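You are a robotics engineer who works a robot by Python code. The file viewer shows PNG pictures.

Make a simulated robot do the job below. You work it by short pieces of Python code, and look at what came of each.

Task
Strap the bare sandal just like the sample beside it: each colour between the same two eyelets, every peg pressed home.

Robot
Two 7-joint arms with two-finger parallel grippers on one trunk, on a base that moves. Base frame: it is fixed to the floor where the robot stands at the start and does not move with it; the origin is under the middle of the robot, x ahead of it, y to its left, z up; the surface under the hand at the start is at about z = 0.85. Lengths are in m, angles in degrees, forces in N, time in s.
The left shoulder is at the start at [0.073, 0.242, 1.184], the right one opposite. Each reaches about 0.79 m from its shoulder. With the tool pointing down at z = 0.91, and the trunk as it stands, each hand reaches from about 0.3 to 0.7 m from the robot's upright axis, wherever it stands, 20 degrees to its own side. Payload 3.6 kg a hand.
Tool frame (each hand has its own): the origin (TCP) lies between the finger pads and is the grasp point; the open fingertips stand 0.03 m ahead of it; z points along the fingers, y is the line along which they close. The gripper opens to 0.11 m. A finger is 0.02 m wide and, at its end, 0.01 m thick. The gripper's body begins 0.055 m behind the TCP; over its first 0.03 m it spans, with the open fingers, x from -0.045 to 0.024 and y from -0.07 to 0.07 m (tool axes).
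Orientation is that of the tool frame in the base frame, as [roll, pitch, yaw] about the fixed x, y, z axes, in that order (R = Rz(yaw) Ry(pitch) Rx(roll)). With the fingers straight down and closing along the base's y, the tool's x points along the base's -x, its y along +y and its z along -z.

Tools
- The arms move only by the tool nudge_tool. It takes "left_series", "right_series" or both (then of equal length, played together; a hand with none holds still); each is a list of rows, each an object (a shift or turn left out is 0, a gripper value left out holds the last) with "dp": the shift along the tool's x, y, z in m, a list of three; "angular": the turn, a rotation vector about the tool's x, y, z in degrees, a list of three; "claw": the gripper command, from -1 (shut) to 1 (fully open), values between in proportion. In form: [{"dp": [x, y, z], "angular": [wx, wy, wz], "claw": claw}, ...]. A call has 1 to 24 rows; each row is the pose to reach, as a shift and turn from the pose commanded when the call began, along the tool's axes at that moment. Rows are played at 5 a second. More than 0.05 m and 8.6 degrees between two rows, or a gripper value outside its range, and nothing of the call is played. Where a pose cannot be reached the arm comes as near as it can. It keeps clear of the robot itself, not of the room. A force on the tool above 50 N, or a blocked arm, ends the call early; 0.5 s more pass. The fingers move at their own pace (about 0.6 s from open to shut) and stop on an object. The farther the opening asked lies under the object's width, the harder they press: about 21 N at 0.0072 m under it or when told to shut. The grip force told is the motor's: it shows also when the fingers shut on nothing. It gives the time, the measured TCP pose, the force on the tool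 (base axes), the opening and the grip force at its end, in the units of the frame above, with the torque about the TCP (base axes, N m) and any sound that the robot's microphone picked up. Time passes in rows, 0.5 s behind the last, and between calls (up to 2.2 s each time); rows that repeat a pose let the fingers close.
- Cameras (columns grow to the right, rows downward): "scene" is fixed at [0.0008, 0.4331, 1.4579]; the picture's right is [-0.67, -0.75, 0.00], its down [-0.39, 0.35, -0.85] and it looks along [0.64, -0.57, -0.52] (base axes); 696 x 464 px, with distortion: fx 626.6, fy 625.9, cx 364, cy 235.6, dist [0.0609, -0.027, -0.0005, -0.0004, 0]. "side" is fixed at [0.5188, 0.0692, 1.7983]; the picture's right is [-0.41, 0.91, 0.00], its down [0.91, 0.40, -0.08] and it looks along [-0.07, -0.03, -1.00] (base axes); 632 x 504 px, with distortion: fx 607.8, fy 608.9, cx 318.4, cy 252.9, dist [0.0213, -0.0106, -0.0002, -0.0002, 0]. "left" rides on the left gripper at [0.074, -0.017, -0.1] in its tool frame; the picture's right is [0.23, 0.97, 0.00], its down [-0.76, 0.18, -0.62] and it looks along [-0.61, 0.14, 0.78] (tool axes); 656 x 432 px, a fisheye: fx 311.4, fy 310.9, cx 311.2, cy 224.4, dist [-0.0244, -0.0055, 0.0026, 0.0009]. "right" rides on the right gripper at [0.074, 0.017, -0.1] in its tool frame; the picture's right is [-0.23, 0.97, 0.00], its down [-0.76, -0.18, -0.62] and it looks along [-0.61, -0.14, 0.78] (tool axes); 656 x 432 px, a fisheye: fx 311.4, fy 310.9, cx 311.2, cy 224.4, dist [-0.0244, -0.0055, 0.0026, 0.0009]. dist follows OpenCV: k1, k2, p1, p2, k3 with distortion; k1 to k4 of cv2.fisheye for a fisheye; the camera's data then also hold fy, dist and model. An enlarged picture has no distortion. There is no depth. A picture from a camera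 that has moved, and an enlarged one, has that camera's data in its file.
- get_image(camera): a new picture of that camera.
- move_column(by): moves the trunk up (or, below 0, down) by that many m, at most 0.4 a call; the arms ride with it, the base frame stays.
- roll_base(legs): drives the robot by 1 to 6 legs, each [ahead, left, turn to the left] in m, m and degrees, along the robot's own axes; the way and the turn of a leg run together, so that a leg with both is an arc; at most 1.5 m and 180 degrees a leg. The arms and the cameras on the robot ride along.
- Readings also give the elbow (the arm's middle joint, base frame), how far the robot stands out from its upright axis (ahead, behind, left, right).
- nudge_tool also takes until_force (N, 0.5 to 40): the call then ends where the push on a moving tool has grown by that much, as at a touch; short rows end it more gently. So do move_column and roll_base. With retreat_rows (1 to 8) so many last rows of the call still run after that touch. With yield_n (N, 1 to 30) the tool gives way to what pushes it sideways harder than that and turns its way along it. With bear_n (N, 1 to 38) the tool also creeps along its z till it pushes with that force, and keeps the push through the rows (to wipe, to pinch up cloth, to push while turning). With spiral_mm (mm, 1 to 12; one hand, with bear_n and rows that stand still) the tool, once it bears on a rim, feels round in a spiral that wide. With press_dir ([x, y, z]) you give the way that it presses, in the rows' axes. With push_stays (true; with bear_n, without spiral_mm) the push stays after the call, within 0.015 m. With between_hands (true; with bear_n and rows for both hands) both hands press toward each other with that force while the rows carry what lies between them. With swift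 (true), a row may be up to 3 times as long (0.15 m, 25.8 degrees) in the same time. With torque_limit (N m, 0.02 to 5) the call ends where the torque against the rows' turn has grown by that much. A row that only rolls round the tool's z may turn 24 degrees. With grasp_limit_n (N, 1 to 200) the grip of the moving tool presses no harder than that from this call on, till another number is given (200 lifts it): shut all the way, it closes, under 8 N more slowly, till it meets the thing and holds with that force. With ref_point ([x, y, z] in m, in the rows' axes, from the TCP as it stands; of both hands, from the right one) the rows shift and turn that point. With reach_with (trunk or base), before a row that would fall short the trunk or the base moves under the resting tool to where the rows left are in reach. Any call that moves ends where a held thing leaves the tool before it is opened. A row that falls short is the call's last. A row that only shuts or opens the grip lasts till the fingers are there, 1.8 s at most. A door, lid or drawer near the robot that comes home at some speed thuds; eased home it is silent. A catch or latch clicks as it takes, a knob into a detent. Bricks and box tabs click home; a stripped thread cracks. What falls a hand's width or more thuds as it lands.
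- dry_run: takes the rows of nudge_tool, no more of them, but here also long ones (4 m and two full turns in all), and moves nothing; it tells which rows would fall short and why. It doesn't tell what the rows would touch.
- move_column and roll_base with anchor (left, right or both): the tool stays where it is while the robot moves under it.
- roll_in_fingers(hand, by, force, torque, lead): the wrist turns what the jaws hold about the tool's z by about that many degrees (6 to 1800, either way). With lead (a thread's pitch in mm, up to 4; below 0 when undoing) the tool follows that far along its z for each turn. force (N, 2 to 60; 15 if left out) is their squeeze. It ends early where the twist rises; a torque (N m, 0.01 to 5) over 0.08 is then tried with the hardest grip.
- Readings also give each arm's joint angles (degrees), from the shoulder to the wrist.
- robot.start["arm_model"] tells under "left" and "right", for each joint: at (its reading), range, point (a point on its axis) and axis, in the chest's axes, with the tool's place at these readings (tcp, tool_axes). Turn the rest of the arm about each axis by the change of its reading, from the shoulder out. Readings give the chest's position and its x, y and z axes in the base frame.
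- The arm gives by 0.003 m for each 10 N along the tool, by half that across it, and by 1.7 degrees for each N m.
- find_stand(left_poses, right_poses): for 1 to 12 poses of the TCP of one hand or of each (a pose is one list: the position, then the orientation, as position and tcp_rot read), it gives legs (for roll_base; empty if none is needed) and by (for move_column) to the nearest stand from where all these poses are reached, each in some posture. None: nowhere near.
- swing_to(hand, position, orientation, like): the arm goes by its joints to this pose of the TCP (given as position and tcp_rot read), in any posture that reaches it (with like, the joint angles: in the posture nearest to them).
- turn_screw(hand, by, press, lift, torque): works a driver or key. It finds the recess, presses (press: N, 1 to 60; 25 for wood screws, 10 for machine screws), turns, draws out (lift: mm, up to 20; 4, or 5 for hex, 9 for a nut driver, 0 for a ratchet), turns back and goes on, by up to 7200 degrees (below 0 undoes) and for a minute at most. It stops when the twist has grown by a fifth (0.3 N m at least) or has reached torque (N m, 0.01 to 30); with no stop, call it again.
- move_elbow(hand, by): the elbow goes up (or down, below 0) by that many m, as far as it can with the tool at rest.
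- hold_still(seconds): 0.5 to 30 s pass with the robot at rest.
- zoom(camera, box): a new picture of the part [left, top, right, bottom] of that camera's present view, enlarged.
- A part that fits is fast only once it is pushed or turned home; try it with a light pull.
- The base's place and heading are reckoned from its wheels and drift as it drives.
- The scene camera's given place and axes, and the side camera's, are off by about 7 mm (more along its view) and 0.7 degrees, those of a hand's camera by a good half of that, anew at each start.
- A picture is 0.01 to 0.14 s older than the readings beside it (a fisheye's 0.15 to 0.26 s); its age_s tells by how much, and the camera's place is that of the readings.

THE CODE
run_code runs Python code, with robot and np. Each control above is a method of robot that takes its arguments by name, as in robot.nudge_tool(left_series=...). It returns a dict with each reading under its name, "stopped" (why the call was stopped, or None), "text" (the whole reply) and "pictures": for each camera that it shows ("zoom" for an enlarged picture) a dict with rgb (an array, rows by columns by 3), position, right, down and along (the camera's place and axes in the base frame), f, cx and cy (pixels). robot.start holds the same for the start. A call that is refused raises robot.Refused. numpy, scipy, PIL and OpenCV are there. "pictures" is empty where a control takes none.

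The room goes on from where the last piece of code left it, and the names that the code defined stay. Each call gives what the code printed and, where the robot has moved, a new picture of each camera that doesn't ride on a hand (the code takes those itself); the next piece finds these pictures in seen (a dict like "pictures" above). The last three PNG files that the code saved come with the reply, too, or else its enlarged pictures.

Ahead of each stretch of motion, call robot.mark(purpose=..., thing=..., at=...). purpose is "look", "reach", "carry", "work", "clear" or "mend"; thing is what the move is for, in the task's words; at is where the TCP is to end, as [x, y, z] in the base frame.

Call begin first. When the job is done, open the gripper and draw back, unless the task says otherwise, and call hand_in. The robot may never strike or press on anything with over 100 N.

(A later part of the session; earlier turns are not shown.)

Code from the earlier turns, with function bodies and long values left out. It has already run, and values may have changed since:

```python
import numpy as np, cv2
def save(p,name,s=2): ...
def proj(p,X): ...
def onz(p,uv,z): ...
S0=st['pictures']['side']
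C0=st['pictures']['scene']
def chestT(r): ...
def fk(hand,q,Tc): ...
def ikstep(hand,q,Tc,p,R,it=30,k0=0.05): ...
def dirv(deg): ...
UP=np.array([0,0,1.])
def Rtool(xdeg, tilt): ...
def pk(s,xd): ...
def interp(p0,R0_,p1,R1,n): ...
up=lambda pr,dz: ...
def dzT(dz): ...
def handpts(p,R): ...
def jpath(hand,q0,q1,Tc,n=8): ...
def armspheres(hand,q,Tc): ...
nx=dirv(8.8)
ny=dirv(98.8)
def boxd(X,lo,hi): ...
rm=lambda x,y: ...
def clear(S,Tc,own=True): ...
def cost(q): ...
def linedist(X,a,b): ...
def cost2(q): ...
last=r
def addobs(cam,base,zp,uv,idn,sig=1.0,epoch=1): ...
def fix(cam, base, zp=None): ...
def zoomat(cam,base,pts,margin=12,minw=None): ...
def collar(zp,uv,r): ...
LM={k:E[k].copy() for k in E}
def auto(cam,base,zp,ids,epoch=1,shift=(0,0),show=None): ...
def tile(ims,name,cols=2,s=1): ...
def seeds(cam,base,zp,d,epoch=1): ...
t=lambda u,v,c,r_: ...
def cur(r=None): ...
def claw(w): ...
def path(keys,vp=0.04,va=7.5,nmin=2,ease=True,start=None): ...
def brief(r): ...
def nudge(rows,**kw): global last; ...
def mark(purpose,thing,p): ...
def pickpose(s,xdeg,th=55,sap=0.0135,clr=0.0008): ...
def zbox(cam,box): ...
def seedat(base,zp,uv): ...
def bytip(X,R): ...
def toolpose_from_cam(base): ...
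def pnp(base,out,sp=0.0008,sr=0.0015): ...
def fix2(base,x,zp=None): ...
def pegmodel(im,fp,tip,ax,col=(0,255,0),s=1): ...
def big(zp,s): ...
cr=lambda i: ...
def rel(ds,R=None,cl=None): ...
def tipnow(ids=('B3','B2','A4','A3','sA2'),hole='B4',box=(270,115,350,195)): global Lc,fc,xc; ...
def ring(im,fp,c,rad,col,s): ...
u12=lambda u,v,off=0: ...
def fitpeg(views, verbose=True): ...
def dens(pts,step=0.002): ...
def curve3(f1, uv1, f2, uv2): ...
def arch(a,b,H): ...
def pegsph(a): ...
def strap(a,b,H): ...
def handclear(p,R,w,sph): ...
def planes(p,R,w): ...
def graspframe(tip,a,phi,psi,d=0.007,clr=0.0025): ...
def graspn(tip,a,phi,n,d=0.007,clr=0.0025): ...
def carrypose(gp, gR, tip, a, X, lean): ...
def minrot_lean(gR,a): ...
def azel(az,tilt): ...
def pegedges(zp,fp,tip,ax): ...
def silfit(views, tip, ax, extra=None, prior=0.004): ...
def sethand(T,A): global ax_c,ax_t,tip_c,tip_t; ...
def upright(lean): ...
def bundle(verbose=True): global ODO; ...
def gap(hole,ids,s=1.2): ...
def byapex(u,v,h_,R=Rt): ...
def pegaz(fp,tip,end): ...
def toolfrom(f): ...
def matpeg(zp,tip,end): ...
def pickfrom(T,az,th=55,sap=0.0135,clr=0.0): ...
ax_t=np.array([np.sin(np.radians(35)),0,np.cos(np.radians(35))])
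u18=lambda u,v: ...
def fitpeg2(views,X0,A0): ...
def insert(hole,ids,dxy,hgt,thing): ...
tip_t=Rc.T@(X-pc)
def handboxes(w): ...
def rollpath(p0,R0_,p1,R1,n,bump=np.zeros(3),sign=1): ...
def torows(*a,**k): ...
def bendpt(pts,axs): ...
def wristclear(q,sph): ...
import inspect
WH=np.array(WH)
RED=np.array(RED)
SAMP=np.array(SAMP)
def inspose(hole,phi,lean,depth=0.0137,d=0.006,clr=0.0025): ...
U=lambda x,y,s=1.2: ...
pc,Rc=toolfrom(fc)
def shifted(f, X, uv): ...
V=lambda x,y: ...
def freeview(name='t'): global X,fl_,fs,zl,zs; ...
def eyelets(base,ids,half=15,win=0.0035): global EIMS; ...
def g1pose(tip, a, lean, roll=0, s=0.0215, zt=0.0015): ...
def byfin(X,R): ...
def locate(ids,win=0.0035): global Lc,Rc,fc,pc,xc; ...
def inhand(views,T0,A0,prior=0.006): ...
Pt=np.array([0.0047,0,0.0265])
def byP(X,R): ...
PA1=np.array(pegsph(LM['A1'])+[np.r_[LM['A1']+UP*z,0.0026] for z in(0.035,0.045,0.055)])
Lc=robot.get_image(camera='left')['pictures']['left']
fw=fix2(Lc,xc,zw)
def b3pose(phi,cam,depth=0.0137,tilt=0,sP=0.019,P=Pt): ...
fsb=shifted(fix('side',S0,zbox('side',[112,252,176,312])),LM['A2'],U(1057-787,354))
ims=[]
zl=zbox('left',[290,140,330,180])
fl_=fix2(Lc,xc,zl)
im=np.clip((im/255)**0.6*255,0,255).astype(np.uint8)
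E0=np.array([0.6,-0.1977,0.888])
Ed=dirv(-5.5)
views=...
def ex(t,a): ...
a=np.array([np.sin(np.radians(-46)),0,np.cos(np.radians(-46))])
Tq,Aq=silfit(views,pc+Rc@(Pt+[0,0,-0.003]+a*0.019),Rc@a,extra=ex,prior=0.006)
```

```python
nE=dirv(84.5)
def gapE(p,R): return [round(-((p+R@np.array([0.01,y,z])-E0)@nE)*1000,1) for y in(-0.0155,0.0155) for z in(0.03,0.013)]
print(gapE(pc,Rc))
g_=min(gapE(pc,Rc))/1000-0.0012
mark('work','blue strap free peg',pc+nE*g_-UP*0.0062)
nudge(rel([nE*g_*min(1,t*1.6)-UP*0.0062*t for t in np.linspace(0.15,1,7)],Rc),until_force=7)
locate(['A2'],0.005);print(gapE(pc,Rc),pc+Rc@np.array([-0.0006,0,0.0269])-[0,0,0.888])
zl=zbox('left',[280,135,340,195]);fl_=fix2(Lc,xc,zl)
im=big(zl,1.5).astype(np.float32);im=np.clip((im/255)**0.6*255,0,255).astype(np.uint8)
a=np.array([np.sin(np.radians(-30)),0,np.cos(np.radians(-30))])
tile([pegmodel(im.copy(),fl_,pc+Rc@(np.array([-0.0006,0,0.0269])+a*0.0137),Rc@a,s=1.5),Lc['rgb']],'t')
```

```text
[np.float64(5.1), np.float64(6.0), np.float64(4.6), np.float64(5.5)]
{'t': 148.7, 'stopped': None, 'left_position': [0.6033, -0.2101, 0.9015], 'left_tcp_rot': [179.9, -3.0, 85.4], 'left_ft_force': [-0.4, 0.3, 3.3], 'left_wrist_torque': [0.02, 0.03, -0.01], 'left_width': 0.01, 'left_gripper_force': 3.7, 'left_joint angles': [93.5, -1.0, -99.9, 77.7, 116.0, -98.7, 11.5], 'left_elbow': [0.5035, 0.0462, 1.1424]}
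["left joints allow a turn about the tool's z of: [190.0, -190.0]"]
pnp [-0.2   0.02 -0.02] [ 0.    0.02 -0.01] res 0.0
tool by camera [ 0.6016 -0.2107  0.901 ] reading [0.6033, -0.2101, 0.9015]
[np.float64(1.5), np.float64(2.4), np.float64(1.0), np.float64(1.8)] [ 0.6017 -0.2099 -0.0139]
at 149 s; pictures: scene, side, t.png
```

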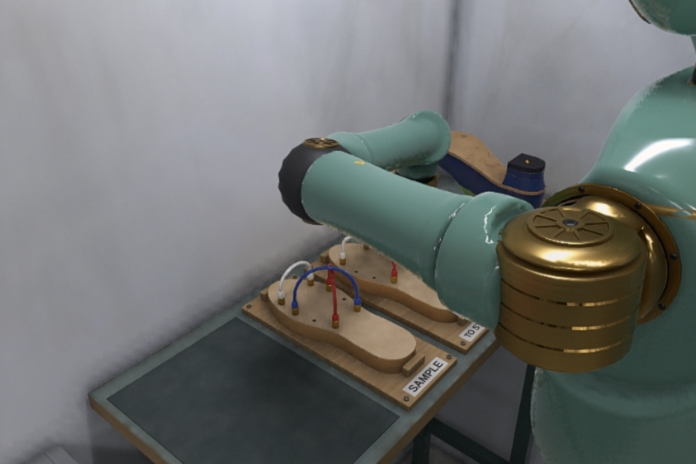

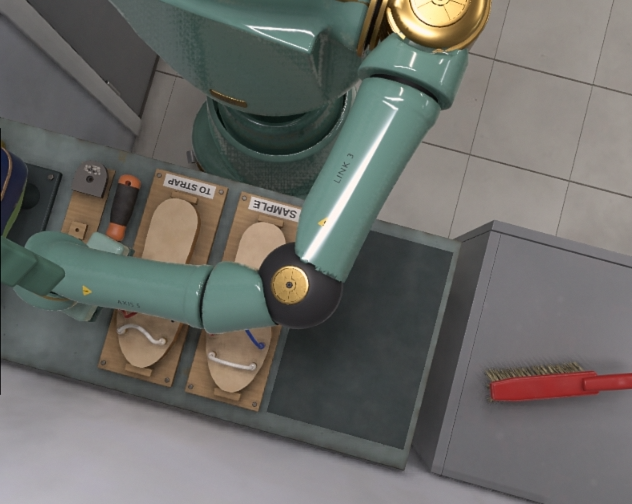

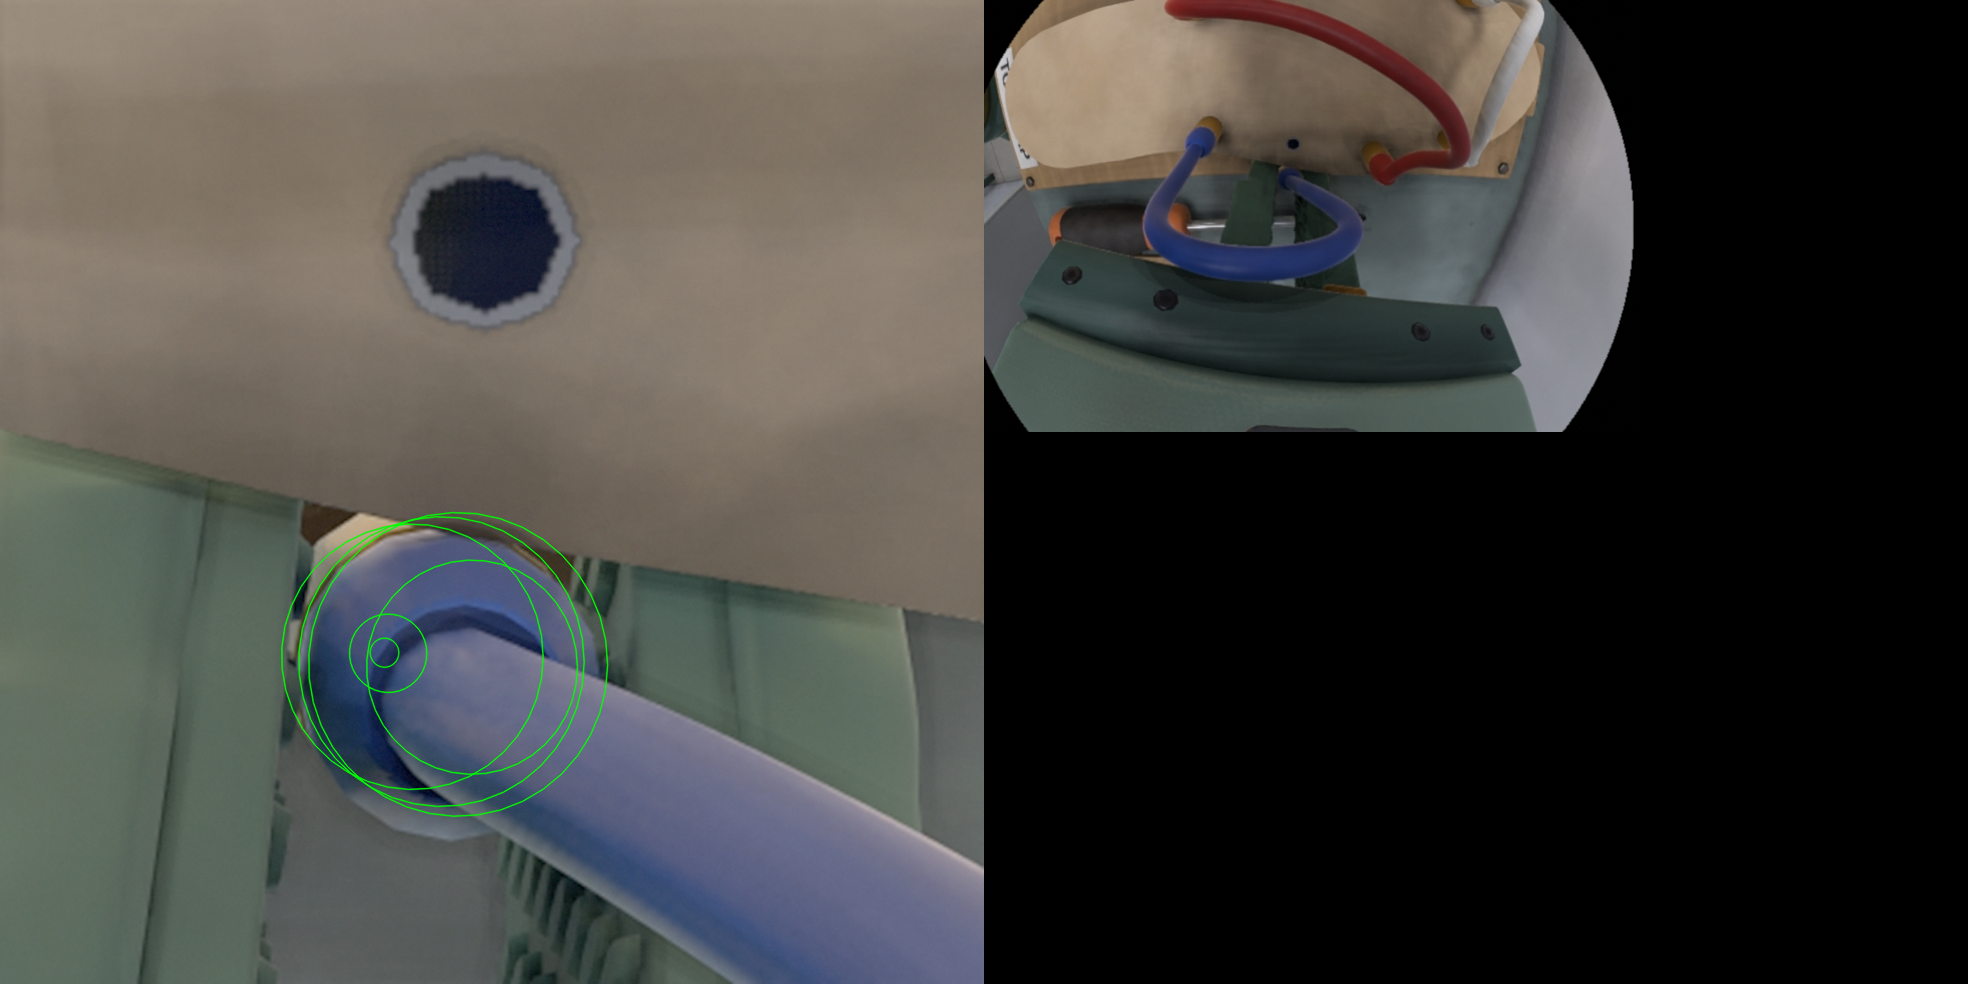

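```python
views=[(fl_,[('ring',0.0362,0.0033,V(465,604)),('ring',0.0362,0.0033,V(368,705)),('ring',0.0362,0.0033,V(395,635)),('ring',0.0318,0.005,V(450,840)),('ring',0.0318,0.005,V(380,825)),('ring',0.0318,0.005,V(299,690)),('ring',0.0318,0.005,V(598,660)),
  ('ring',0.014,0.0052,V(360,513)),('ring',0.014,0.0052,V(315,548)),('ring',0.0257,0.005,V(415,531)),('ring',0.0257,0.005,V(350,560))])]
a=np.array([np.sin(np.radians(-20)),0,np.cos(np.radians(-20))])
Tq,Aq=silfit(views,pc+Rc@(np.array([0,0,0.026])+a*0.0137),Rc@a,extra=ex,prior=0.004)
sethand(Tq,Aq);print('tip_t',np.round(tip_t*1000,1),'phi %.1f'%np.degrees(np.arctan2(ax_t[0],ax_t[2])),'collar front',np.round((tip_t-ax_t*0.0137)*1000,1),'hinge',np.round((tip_t-ax_t*0.0362)*1000,1),'contact s',(Tq-E0)@Aq,Tq[2]-0.888)
save(pegmodel(im.copy(),fl_,Tq,Aq,s=1.5),'t',0.8)
```

```text
tip [ 0.6013 -0.2143  0.8617] axis [-0.0334 -0.3766 -0.9258] az -95.1 tilt 22.2 res [ 0.1  1.1  0.4  0.5  0.3  1.   0.5  0.3  0.4  0.1  0.1 -0.1 -0.3  0.8]
tip_t [-5.6 -0.1 39.1] phi -25.2 collar front [ 0.2 -0.1 26.7] hinge [9.7 0.  6.4] contact s 0.03058957142734322 -0.026342615811361103
at 149 s; pictures: t.png
```

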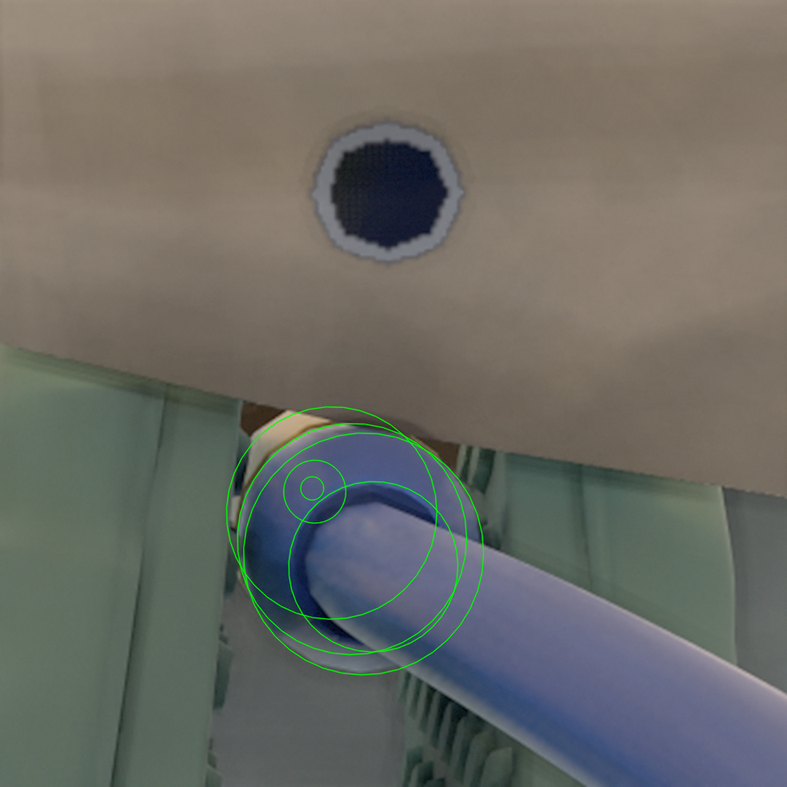

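```python
for lean in(17,20,23):
    s_=''
    for cam in range(140,200,5):
        R_=Rtool(cam,lean);p_,_=bytip(LM['B3']-UP*0.0065,R_)
        cl=[handclear(p_,R_,0.013,x_) for x_ in(SAMP,WH,RED)];j=int(np.argmin([c_[1] for c_ in cl]))
        s_+=' %3d%s%s'%(cl[j][1],'SWR'[j],cl[j][0][:2])
    print(lean,s_,planes(p_,R_,0.01))
print('  ',''.join(' %6d'%l for l in range(140,200,5)))
Tc=chestT(last);q=np.array(last['left_joint angles'],float)
for cam in(150,160,170):
    R_=Rtool(cam,21);p_,_=bytip(LM['B3']-UP*0.0065,R_);qq=q.copy();pp,RR,_,_=fk('left',qq,Tc)
    for p2,R2_ in interp(pp,RR,p_,R_,10): qq,ep,er,pts=ikstep('left',qq,Tc,p2,R2_,it=20)
    b5,b6=wristclear(qq,WH)[1:]
    print(cam,np.round(qq).astype(int),round(ep*1000,1),np.round(pts[5],3),'u',pts[5]@nx,b5@nx,b6@nx,np.linalg.norm(pts[5]-pts[1]))
print(np.round(WH[::4]-[0,0,0.888,0],4))
```

```text
17    2Wfi   4Wfi   5Wfi   5Wfi   4Wfi   3Wfi   1Wfi   0Wfi  -1Wfi  -1Wfi  -2Wfi  -2Wfi ('tip+', np.float64(0.6), 'wall', 15)
20    0Wfi   1Wfi   2Wfi   2Wfi   1Wfi   0Wfi  -1Wfi  -2Wfi  -2Wfi  -2Wfi  -2Wfi  -2Wfi ('tip+', np.float64(0.2), 'wall', 4)
23   -2Wfi   0Wfi   0Wfi  -1Wfi  -2Wfi  -2Wfi  -2Wfi  -2Wfi  -2Wfi  -2Wfi  -2Wfi  -2Wfi ('tip+', np.float64(-0.2), 'wall', -6)
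       140    145    150    155    160    165    170    175    180    185    190    195
150 [  92    3  -95   61  140 -126   70] 0.0 [ 0.689 -0.152  1.097] u 0.6576722750292376 0.6576861132272983 0.6576843113726237 0.5467235820765791
160 [  91    4  -94   61  141 -125   78] 0.0 [ 0.695 -0.14   1.097] u 0.6651030789705172 0.6651168039668984 0.665114823356437 0.5473109528509187
170 [  90    6  -92   61  141 -123   85] 0.0 [ 0.698 -0.127  1.097] u 0.6704839676654007 0.6704976047776448 0.6704955355776662 0.5459163468227759
[[ 0.6638 -0.1735  0.004   0.0052]
 [ 0.6546 -0.1125  0.004   0.0052]
 [ 0.664  -0.1732  0.0199  0.0026]
 [ 0.658  -0.1681  0.0309  0.0026]
 [ 0.6537 -0.1642  0.0345  0.0026]
 [ 0.6496 -0.1591  0.0402  0.0026]
 [ 0.6465 -0.1536  0.0456  0.0026]
 [ 0.6449 -0.1481  0.0488  0.0026]
 [ 0.6446 -0.1432  0.0496  0.0026]
 [ 0.6453 -0.1387  0.0494  0.0026]
 [ 0.6467 -0.1344  0.0488  0.0026]
 [ 0.6487 -0.1301  0.0481  0.0026]
 [ 0.6508 -0.1262  0.0474  0.0026]
 [ 0.653  -0.1221  0.0457  0.0026]
 [ 0.6545 -0.1183  0.0428  0.0026]
 [ 0.6553 -0.1149  0.0365  0.0026]
 [ 0.6539 -0.1121  0.0309  0.0026]]
at 149 s; pictures: none, as the robot has not moved
```

```python
Z0=np.array([0,0,0.888]);CAM=153
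ks=[(pc-nE*0.003+UP*0.015,Rc),
    bytip(Z0+[0.600,-0.209,0.022],Rtool(99,3)),
    bytip(Z0+[0.597,-0.178,0.055],Rtool(120,0)),
    bytip(Z0+[0.599,-0.143,0.064],Rtool(140,0)),
    bytip(Z0+[0.614,-0.117,0.044],Rtool(150,7)),
    bytip(LM['B3']+[0,0,0.007],Rtool(CAM,16))]
ps=path(ks,vp=0.016,va=5,start=(pc,Rc))
q=np.array(last['left_joint angles'],float);a1=LM['A1']+UP*0.0225
for p_,R_ in ps:
    q,ep,er,pts=ikstep('left',q,Tc,p_,R_,it=30);X=p_+R_@tip_t;hg=X-R_@ax_t*0.0362
    pin=min((np.linalg.norm(RED[:,:3]-(X-R_@ax_t*k),axis=1)-RED[:,3]).min() for k in(0,0.005,0.01))
    print(np.round(X-Z0,3),'R',handclear(p_,R_,0.01,RED)[1],'W',handclear(p_,R_,0.01,WH)[1],'S',handclear(p_,R_,0.01,SAMP)[1],'A1',handclear(p_,R_,0.01,PA1)[1],'pin',round(pin*1000),'span',round(np.linalg.norm(hg-a1)*1000),'wall',planes(p_,R_,0.01)[3],np.round(q).astype(int),round(ep*1000,1))
rows=torows(ps,start=(pc,Rc));print(len(rows),robot.dry_run(left_series=rows)['text'])
```

```text
[ 0.601 -0.216 -0.018] R 14.9 W 45.7 S 82.0 A1 15.2 pin 38 span 39 wall 93 [  92   -1  -96   78  115 -103   13] 0.0
[ 0.601 -0.217 -0.003] R 17.5 W 47.4 S 92.1 A1 17.6 pin 37 span 39 wall 94 [  92   -1  -94   79  117 -106   17] 0.0
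[ 0.6   -0.214  0.01 ] R 16.2 W 45.9 S 100.8 A1 15.8 pin 35 span 41 wall 95 [  93    0  -93   80  119 -108   23] 0.0
[ 0.6   -0.21   0.018] R 17.2 W 45.2 S 106.5 A1 13.9 pin 35 span 44 wall 96 [  94    1  -92   80  121 -109   28] 0.0
[ 0.6   -0.207  0.026] R 17.2 W 45.2 S 110.0 A1 12.5 pin 35 span 48 wall 96 [  95    2  -92   81  122 -110   33] 0.0
[ 0.599 -0.201  0.035] R 18.2 W 43.8 S 111.9 A1 10.1 pin 34 span 53 wall 94 [  96    3  -92   83  123 -110   38] 0.0
[ 0.598 -0.194  0.044] R 21.0 W 42.6 S 113.8 A1 6.6 pin 33 span 60 wall 94 [  97    5  -92   86  124 -109   43] 0.0
[ 0.597 -0.185  0.051] R 16.9 W 42.2 S 112.5 A1 8.8 pin 33 span 67 wall 93 [  98    7  -91   88  124 -108   48] 0.0
[ 0.597 -0.176  0.056] R 11.9 W 40.1 S 104.4 A1 14.1 pin 29 span 73 wall 93 [  99   10  -91   91  124 -107   52] 0.0
[ 0.598 -0.169  0.059] R 11.5 W 37.5 S 97.0 A1 19.7 pin 23 span 78 wall 93 [  99   11  -91   93  124 -106   57] 0.0
[ 0.599 -0.16   0.062] R 12.9 W 36.3 S 89.4 A1 25.7 pin 16 span 83 wall 93 [ 100   13  -92   94  124 -106   61] 0.0
[ 0.599 -0.152  0.064] R 14.5 W 36.6 S 81.7 A1 32.0 pin 11 span 88 wall 93 [ 100   14  -92   95  124 -106   66] 0.0
[ 0.599 -0.143  0.064] R 16.0 W 38.2 S 73.7 A1 38.3 pin 9 span 93 wall 93 [ 101   15  -93   95  126 -106   70] 0.0
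[ 0.603 -0.131  0.06 ] R 12.6 W 36.4 S 61.8 A1 47.7 pin 12 span 97 wall 82 [ 101   15  -94   93  128 -108   72] 0.0
[ 0.61  -0.12   0.051] R 7.5 W 32.0 S 49.2 A1 59.0 pin 22 span 100 wall 64 [ 100   15  -94   89  130 -110   73] 0.0
[ 0.616 -0.116  0.038] R 11.3 W 26.5 S 43.1 A1 63.0 pin 29 span 98 wall 46 [  98   13  -95   83  133 -113   74] 0.0
[ 0.62  -0.115  0.024] R 8.5 W 19.1 S 40.9 A1 63.6 pin 37 span 94 wall 30 [  96   10  -95   77  135 -116   74] 0.0
[ 0.622 -0.114  0.012] R 10.0 W 13.2 S 38.8 A1 56.7 pin 45 span 92 wall 20 [  94    8  -94   72  136 -119   73] 0.0
[ 0.622 -0.114  0.007] R 10.7 W 10.4 S 38.1 A1 52.8 pin 49 span 91 wall 16 [  93    7  -94   70  136 -121   74] 0.0
19 every row is in reach
at 149 s; pictures: scene, side
```

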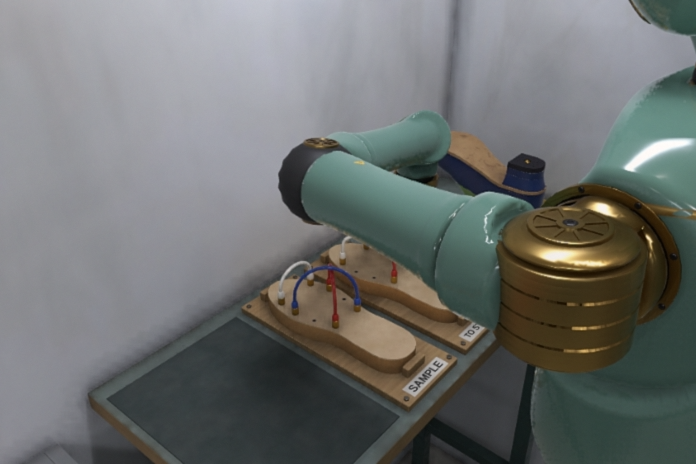

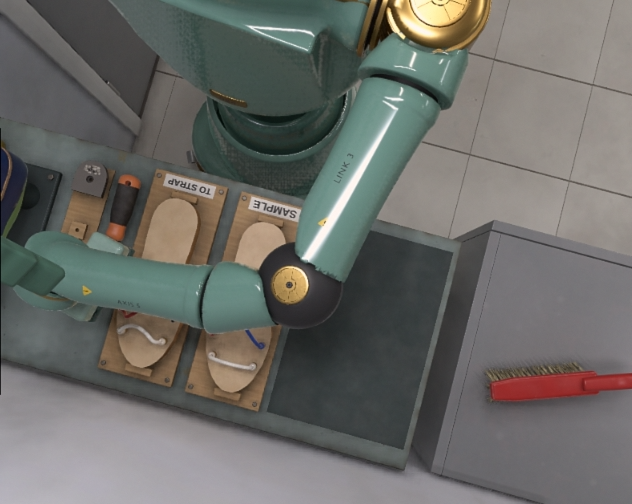

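```python
za=zbox('side',[0,200,200,360]);fa=fix('side',S0,za);im=big(za,1.5)
q=np.array(last['left_joint angles'],float);p_,R_,pts,axs=fk('left',q,Tc)
for c,rad in((pts[5],0.05),(pts[5],0.07),(pc-Rc[:,2]*0.12,0.048)): ring(im,fa,c,rad,(255,0,0),1.5)
uv=proj(fa,[nx*0.728+ny*t+UP*z for t in(-0.33,-0.2) for z in(0.85,)])*1.5
cv2.line(im,tuple(uv[0].astype(int)),tuple(uv[1].astype(int)),(255,255,0),1)
save(im,'t',1);print(pts[5],pts[5]@nx)
```

```text
[ 0.6012 -0.2209  1.0924] 0.5603417586175445
at 149 s; pictures: t.png
```

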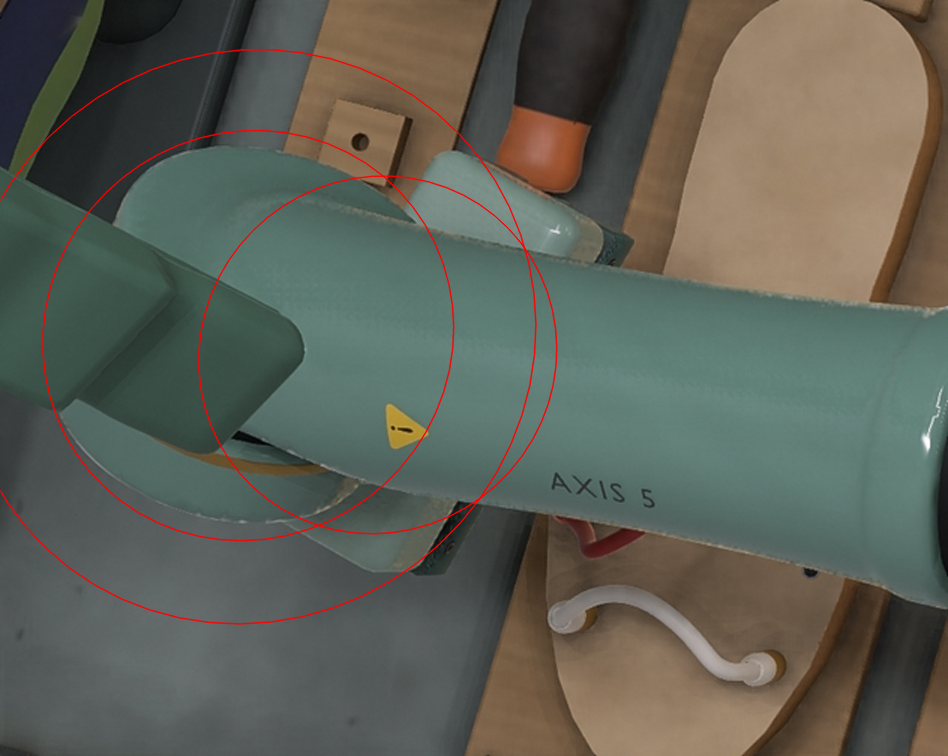

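```python
mark('carry','blue strap free peg',ps[-1][0])
nudge(rows,grasp_limit_n=8)
Lc=robot.get_image(camera='left')['pictures']['left']
zl=zbox('left',[220,70,420,270]);f_=fix('left',Lc,zl);i1=big(zl,1.2)
for k in('A2','B2','B3'): ring(i1,f_,LM[k],0.0022,(255,255,0),1.2)
zc=zbox('scene',[330,205,430,295]);fcs=fix('scene',C0,zc)
tile([i1,big(zc,1.2),Lc['rgb']],'t')
```

```text
{'t': 152.9, 'stopped': None, 'left_position': [0.6282, -0.1148, 0.9342], 'left_tcp_rot': [180.0, -15.7, 152.8], 'left_ft_force': [0.1, -0.7, -0.3], 'left_wrist_torque': [0.04, 0.02, 0.01], 'left_width': 0.0097, 'left_gripper_force': 11.4, 'left_joint angles': [104.3, 5.1, -111.7, 70.2, 143.4, -103.5, 62.1], 'left_elbow': [0.5046, 0.0819, 1.1995]}
["left joints allow a turn about the tool's z of: [270.0, -130.0]"]
at 153 s; pictures: scene, side, t.png
```

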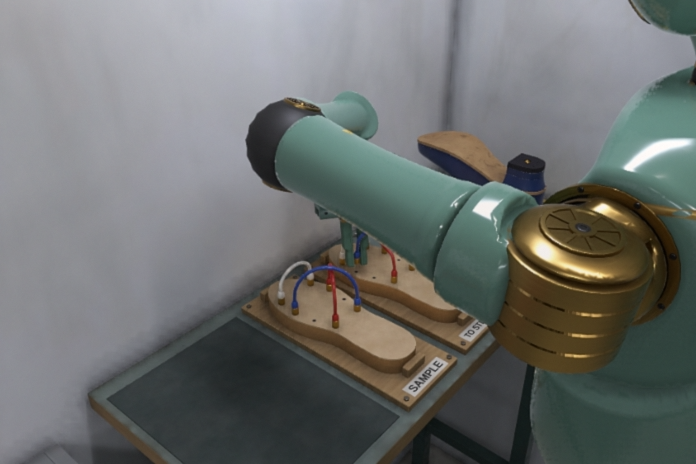

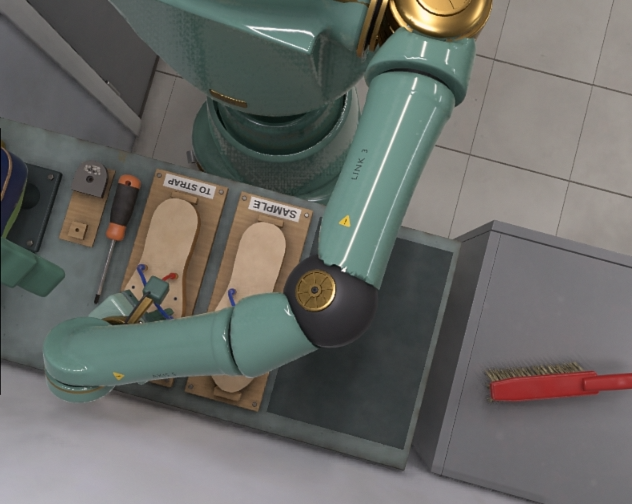

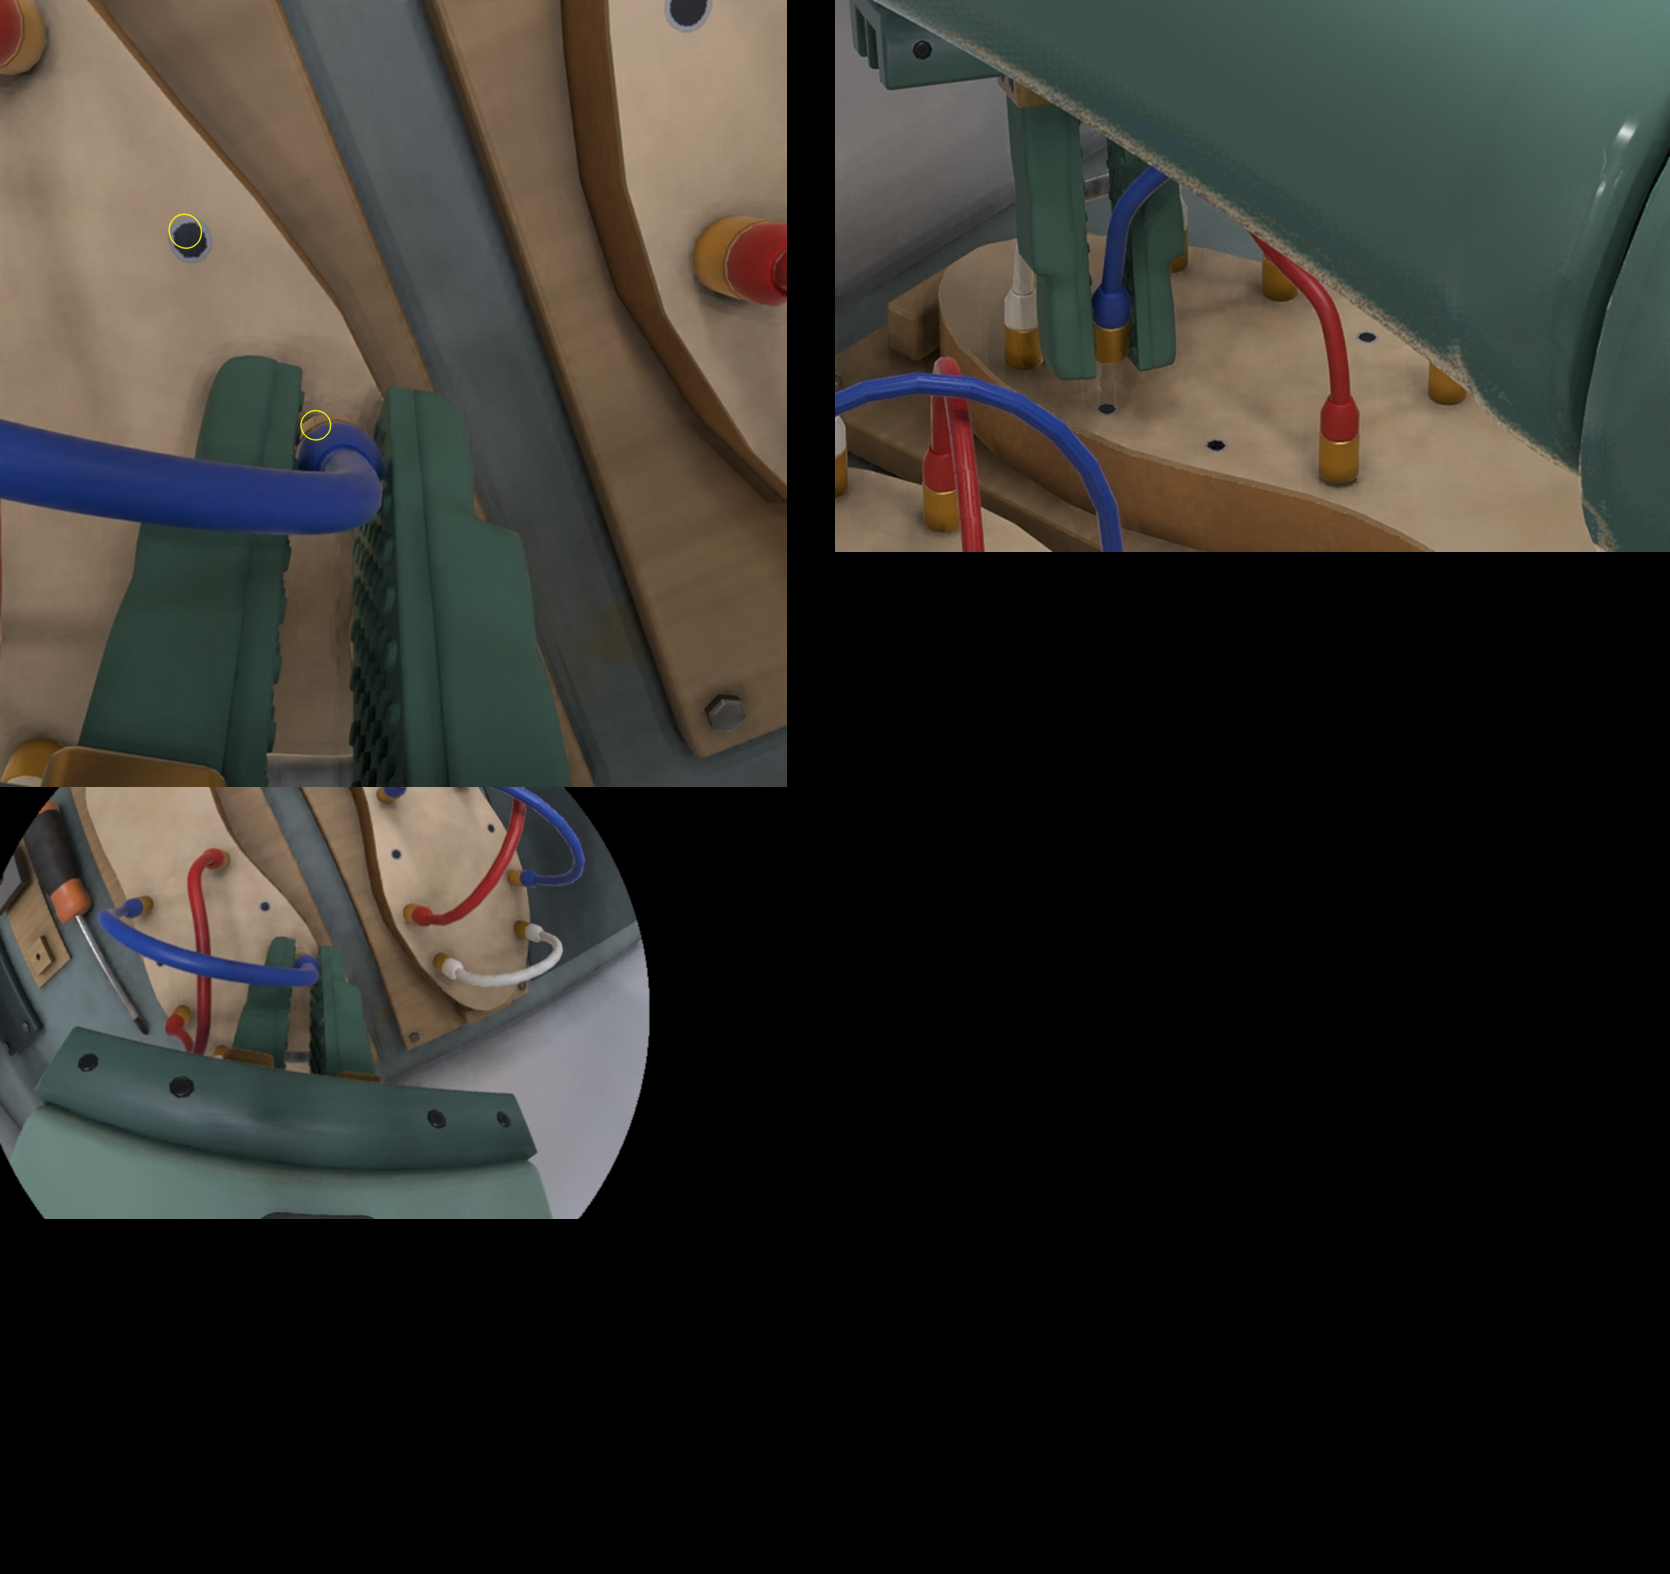

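```python
IDS=['B2','sA2','sB2']
locate(IDS,0.006)
zl=zbox('left',[285,158,330,203]);fl_=fix2(Lc,xc,zl)
zc=zbox('scene',[338,238,382,284]);fcs=fix('scene',C0,zc)
X=pc+Rc@tip_t;print(np.round((X-LM['B3'])*1000,1))
def gam(im,g=0.7): return np.clip((im.astype(np.float32)/255)**g*255,0,255).astype(np.uint8)
i1=gam(big(zl,1.2));i2=big(zc,1.8)
i3=pegmodel(i1.copy(),fl_,X,Rc@ax_t,s=1.2);i4=pegmodel(i2.copy(),fcs,X,Rc@ax_t,s=1.8)
for k in('B2','B3'): ring(i4,fcs,LM[k],0.0022,(255,255,0),1.8)
tile([i1,i2,i3,i4],'t');print(i1.shape,i2.shape)
```

```text
pnp [-1.   -0.24 -0.94] [-0.06  0.11 -0.1 ] res 0.02
tool by camera [ 0.6269 -0.1157  0.9331] reading [0.6282, -0.1148, 0.9342]
[-0.1  0.   5.9]
(787, 787, 3) (828, 1253, 3)
at 153 s; pictures: none, as the robot has not moved
```

```python
tile([i1,i2[:,230:1020],i3,i4[:,230:1020]],'t2')
```

```text
at 153 s; pictures: t2.png
```

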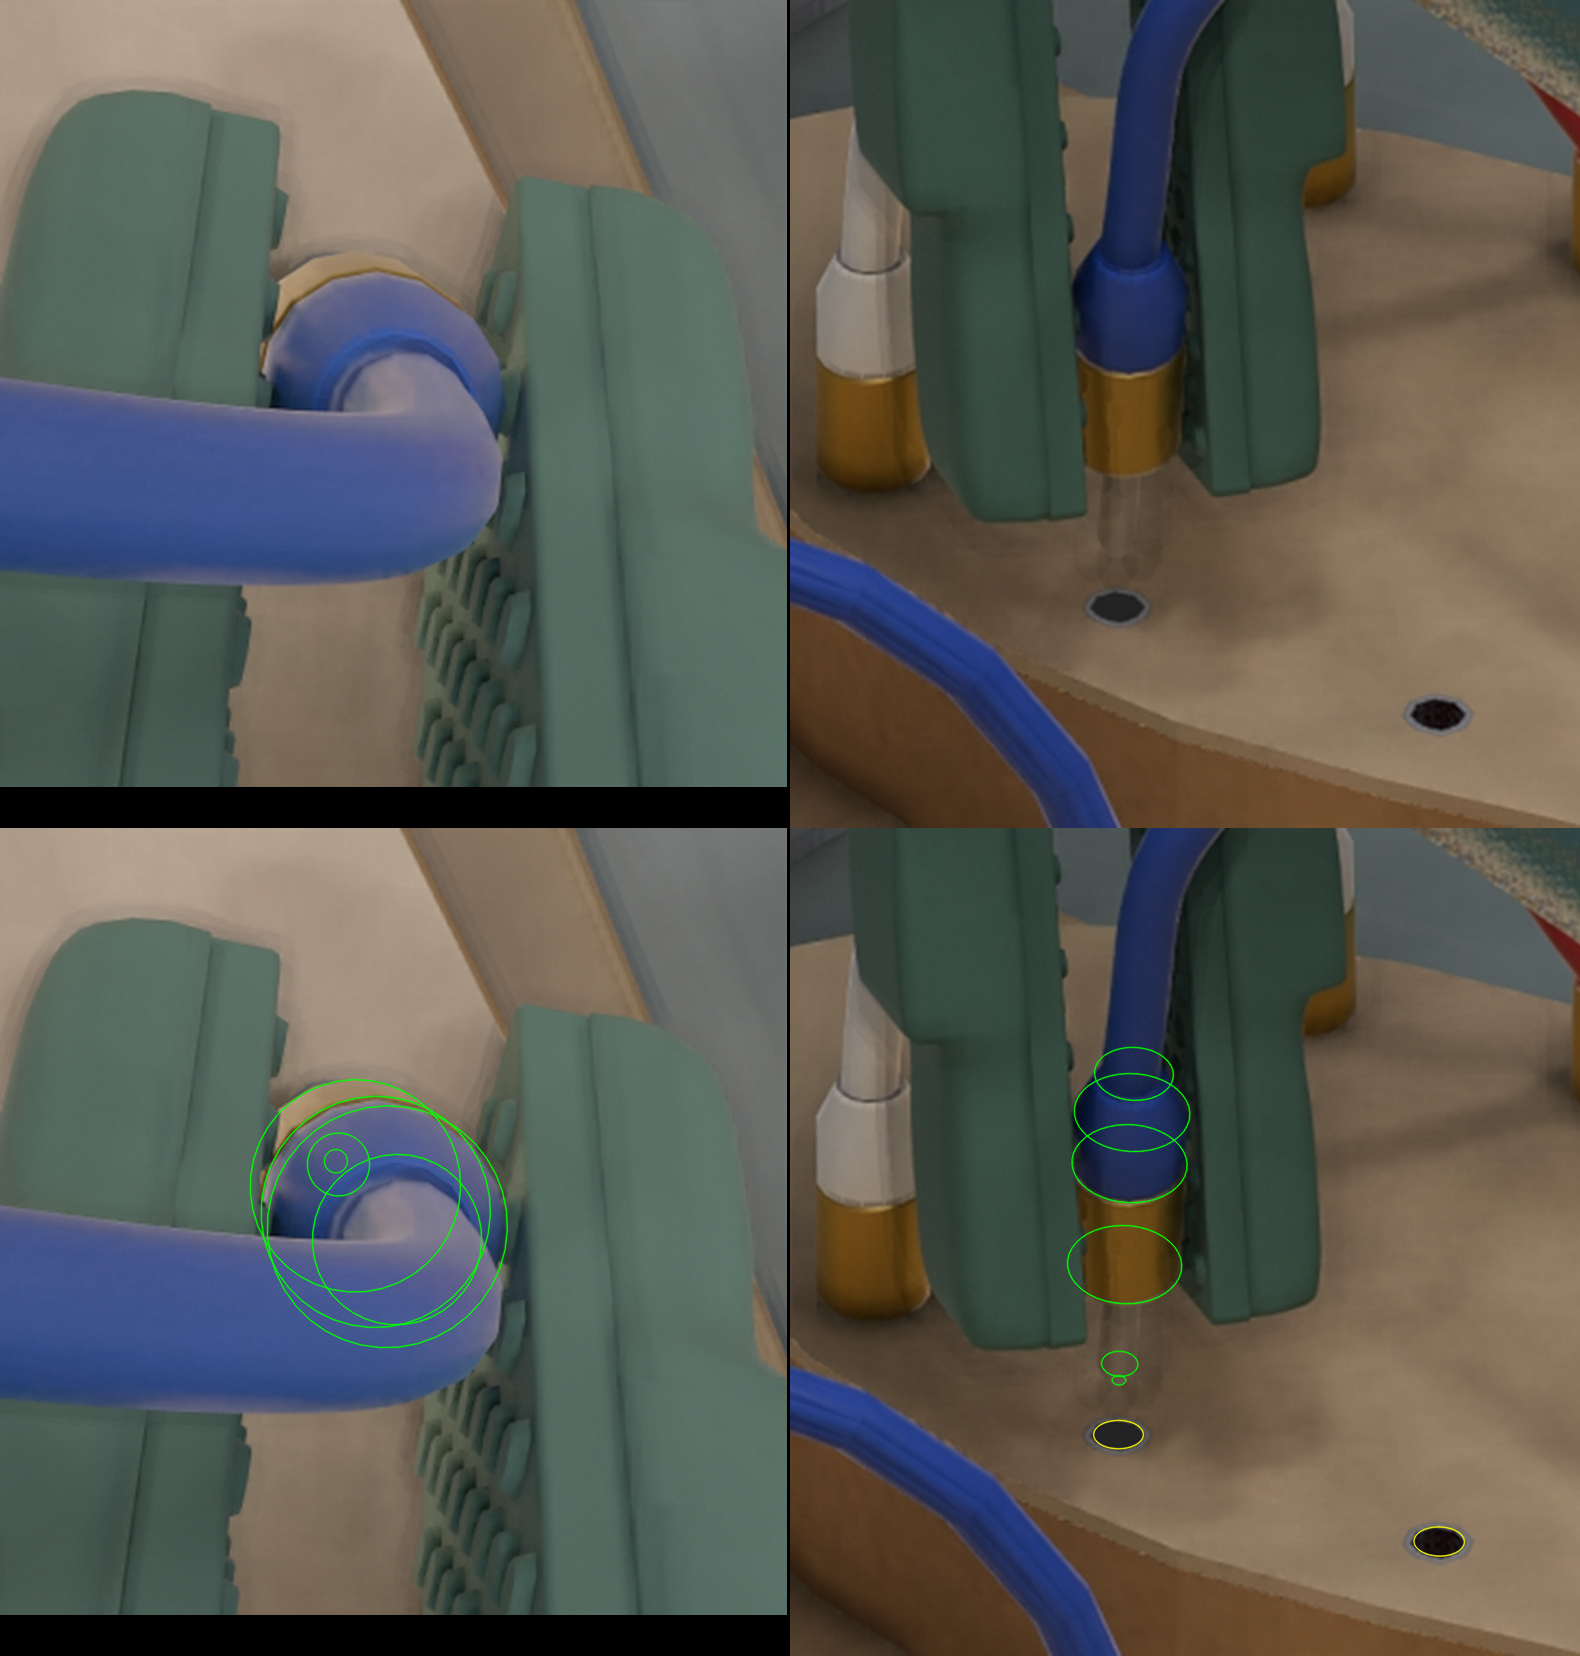

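```python
c_=dirv(CAM);e=X-LM['B3']
pts_=[np.r_[(c_*(0.0003+0.14*min(z,0))-e)[:2],z-e[2]] for z in(0.004,0.002,0.0005,-0.001,-0.0025,-0.004,-0.005,-0.006,-0.007)]
mark('work','blue strap free peg',pc+pts_[-3])
nudge(rel(pts_,Rc),until_force=4)
def lookB3():
    global X,zl,fl_,zc,fcs
    locate(IDS,0.006)
    zl=zbox('left',[285,158,330,203]);fl_=fix2(Lc,xc,zl)
    zc=zbox('scene',[338,238,382,284]);fcs=fix('scene',C0,zc)
    X=pc+Rc@tip_t;print('tip',np.round((X-LM['B3'])*1000,1),planes(pc,Rc,0.01),handclear(pc,Rc,0.01,WH))
    i1=gam(big(zl,1.2));i2=big(zc,1.8)
    i3=pegmodel(i1.copy(),fl_,X,Rc@ax_t,s=1.2);i4=pegmodel(i2.copy(),fcs,X,Rc@ax_t,s=1.8)
    ring(i4,fcs,LM['B3'],0.0022,(255,255,0),1.8)
    tile([i1,i2[:,230:1020],i3,i4[:,230:1020]],'t')
lookB3()
```

```text
{'t': 155.0, 'stopped': "stopped in row 8 (left hand): the force on the tool changed by as much as was asked; the commanded pose now lies on the row's line, as far along as the tool got", 'left_position': [0.6287, -0.1157, 0.9242], 'left_tcp_rot': [180.0, -15.7, 152.8], 'left_ft_force': [-2.0, -0.2, 1.5], 'left_wrist_torque': [-0.02, 0.07, 0.0], 'left_width': 0.0097, 'left_gripper_force': 11.8, 'left_joint angles': [103.0, 4.8, -111.8, 69.4, 142.2, -102.9, 61.5], 'left_elbow': [0.5034, 0.0835, 1.1925]}
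["left joints allow a turn about the tool's z of: [270.0, -130.0]", "stopped in row 8 (left hand): the force on the tool changed by as much as was asked; the commanded pose now lies on the row's line, as far along as the tool got"]
pnp [-0.27  0.66 -0.24] [-0.04  0.01 -0.05] res 0.02
tool by camera [ 0.6272 -0.1157  0.9236] reading [0.6287, -0.1157, 0.9242]
tip [ 0.1  0.1 -3.6] ('tip+', np.float64(3.6), 'wall', 16) ('fin-', np.float64(7.7))
at 155 s; pictures: scene, side, t.png
```

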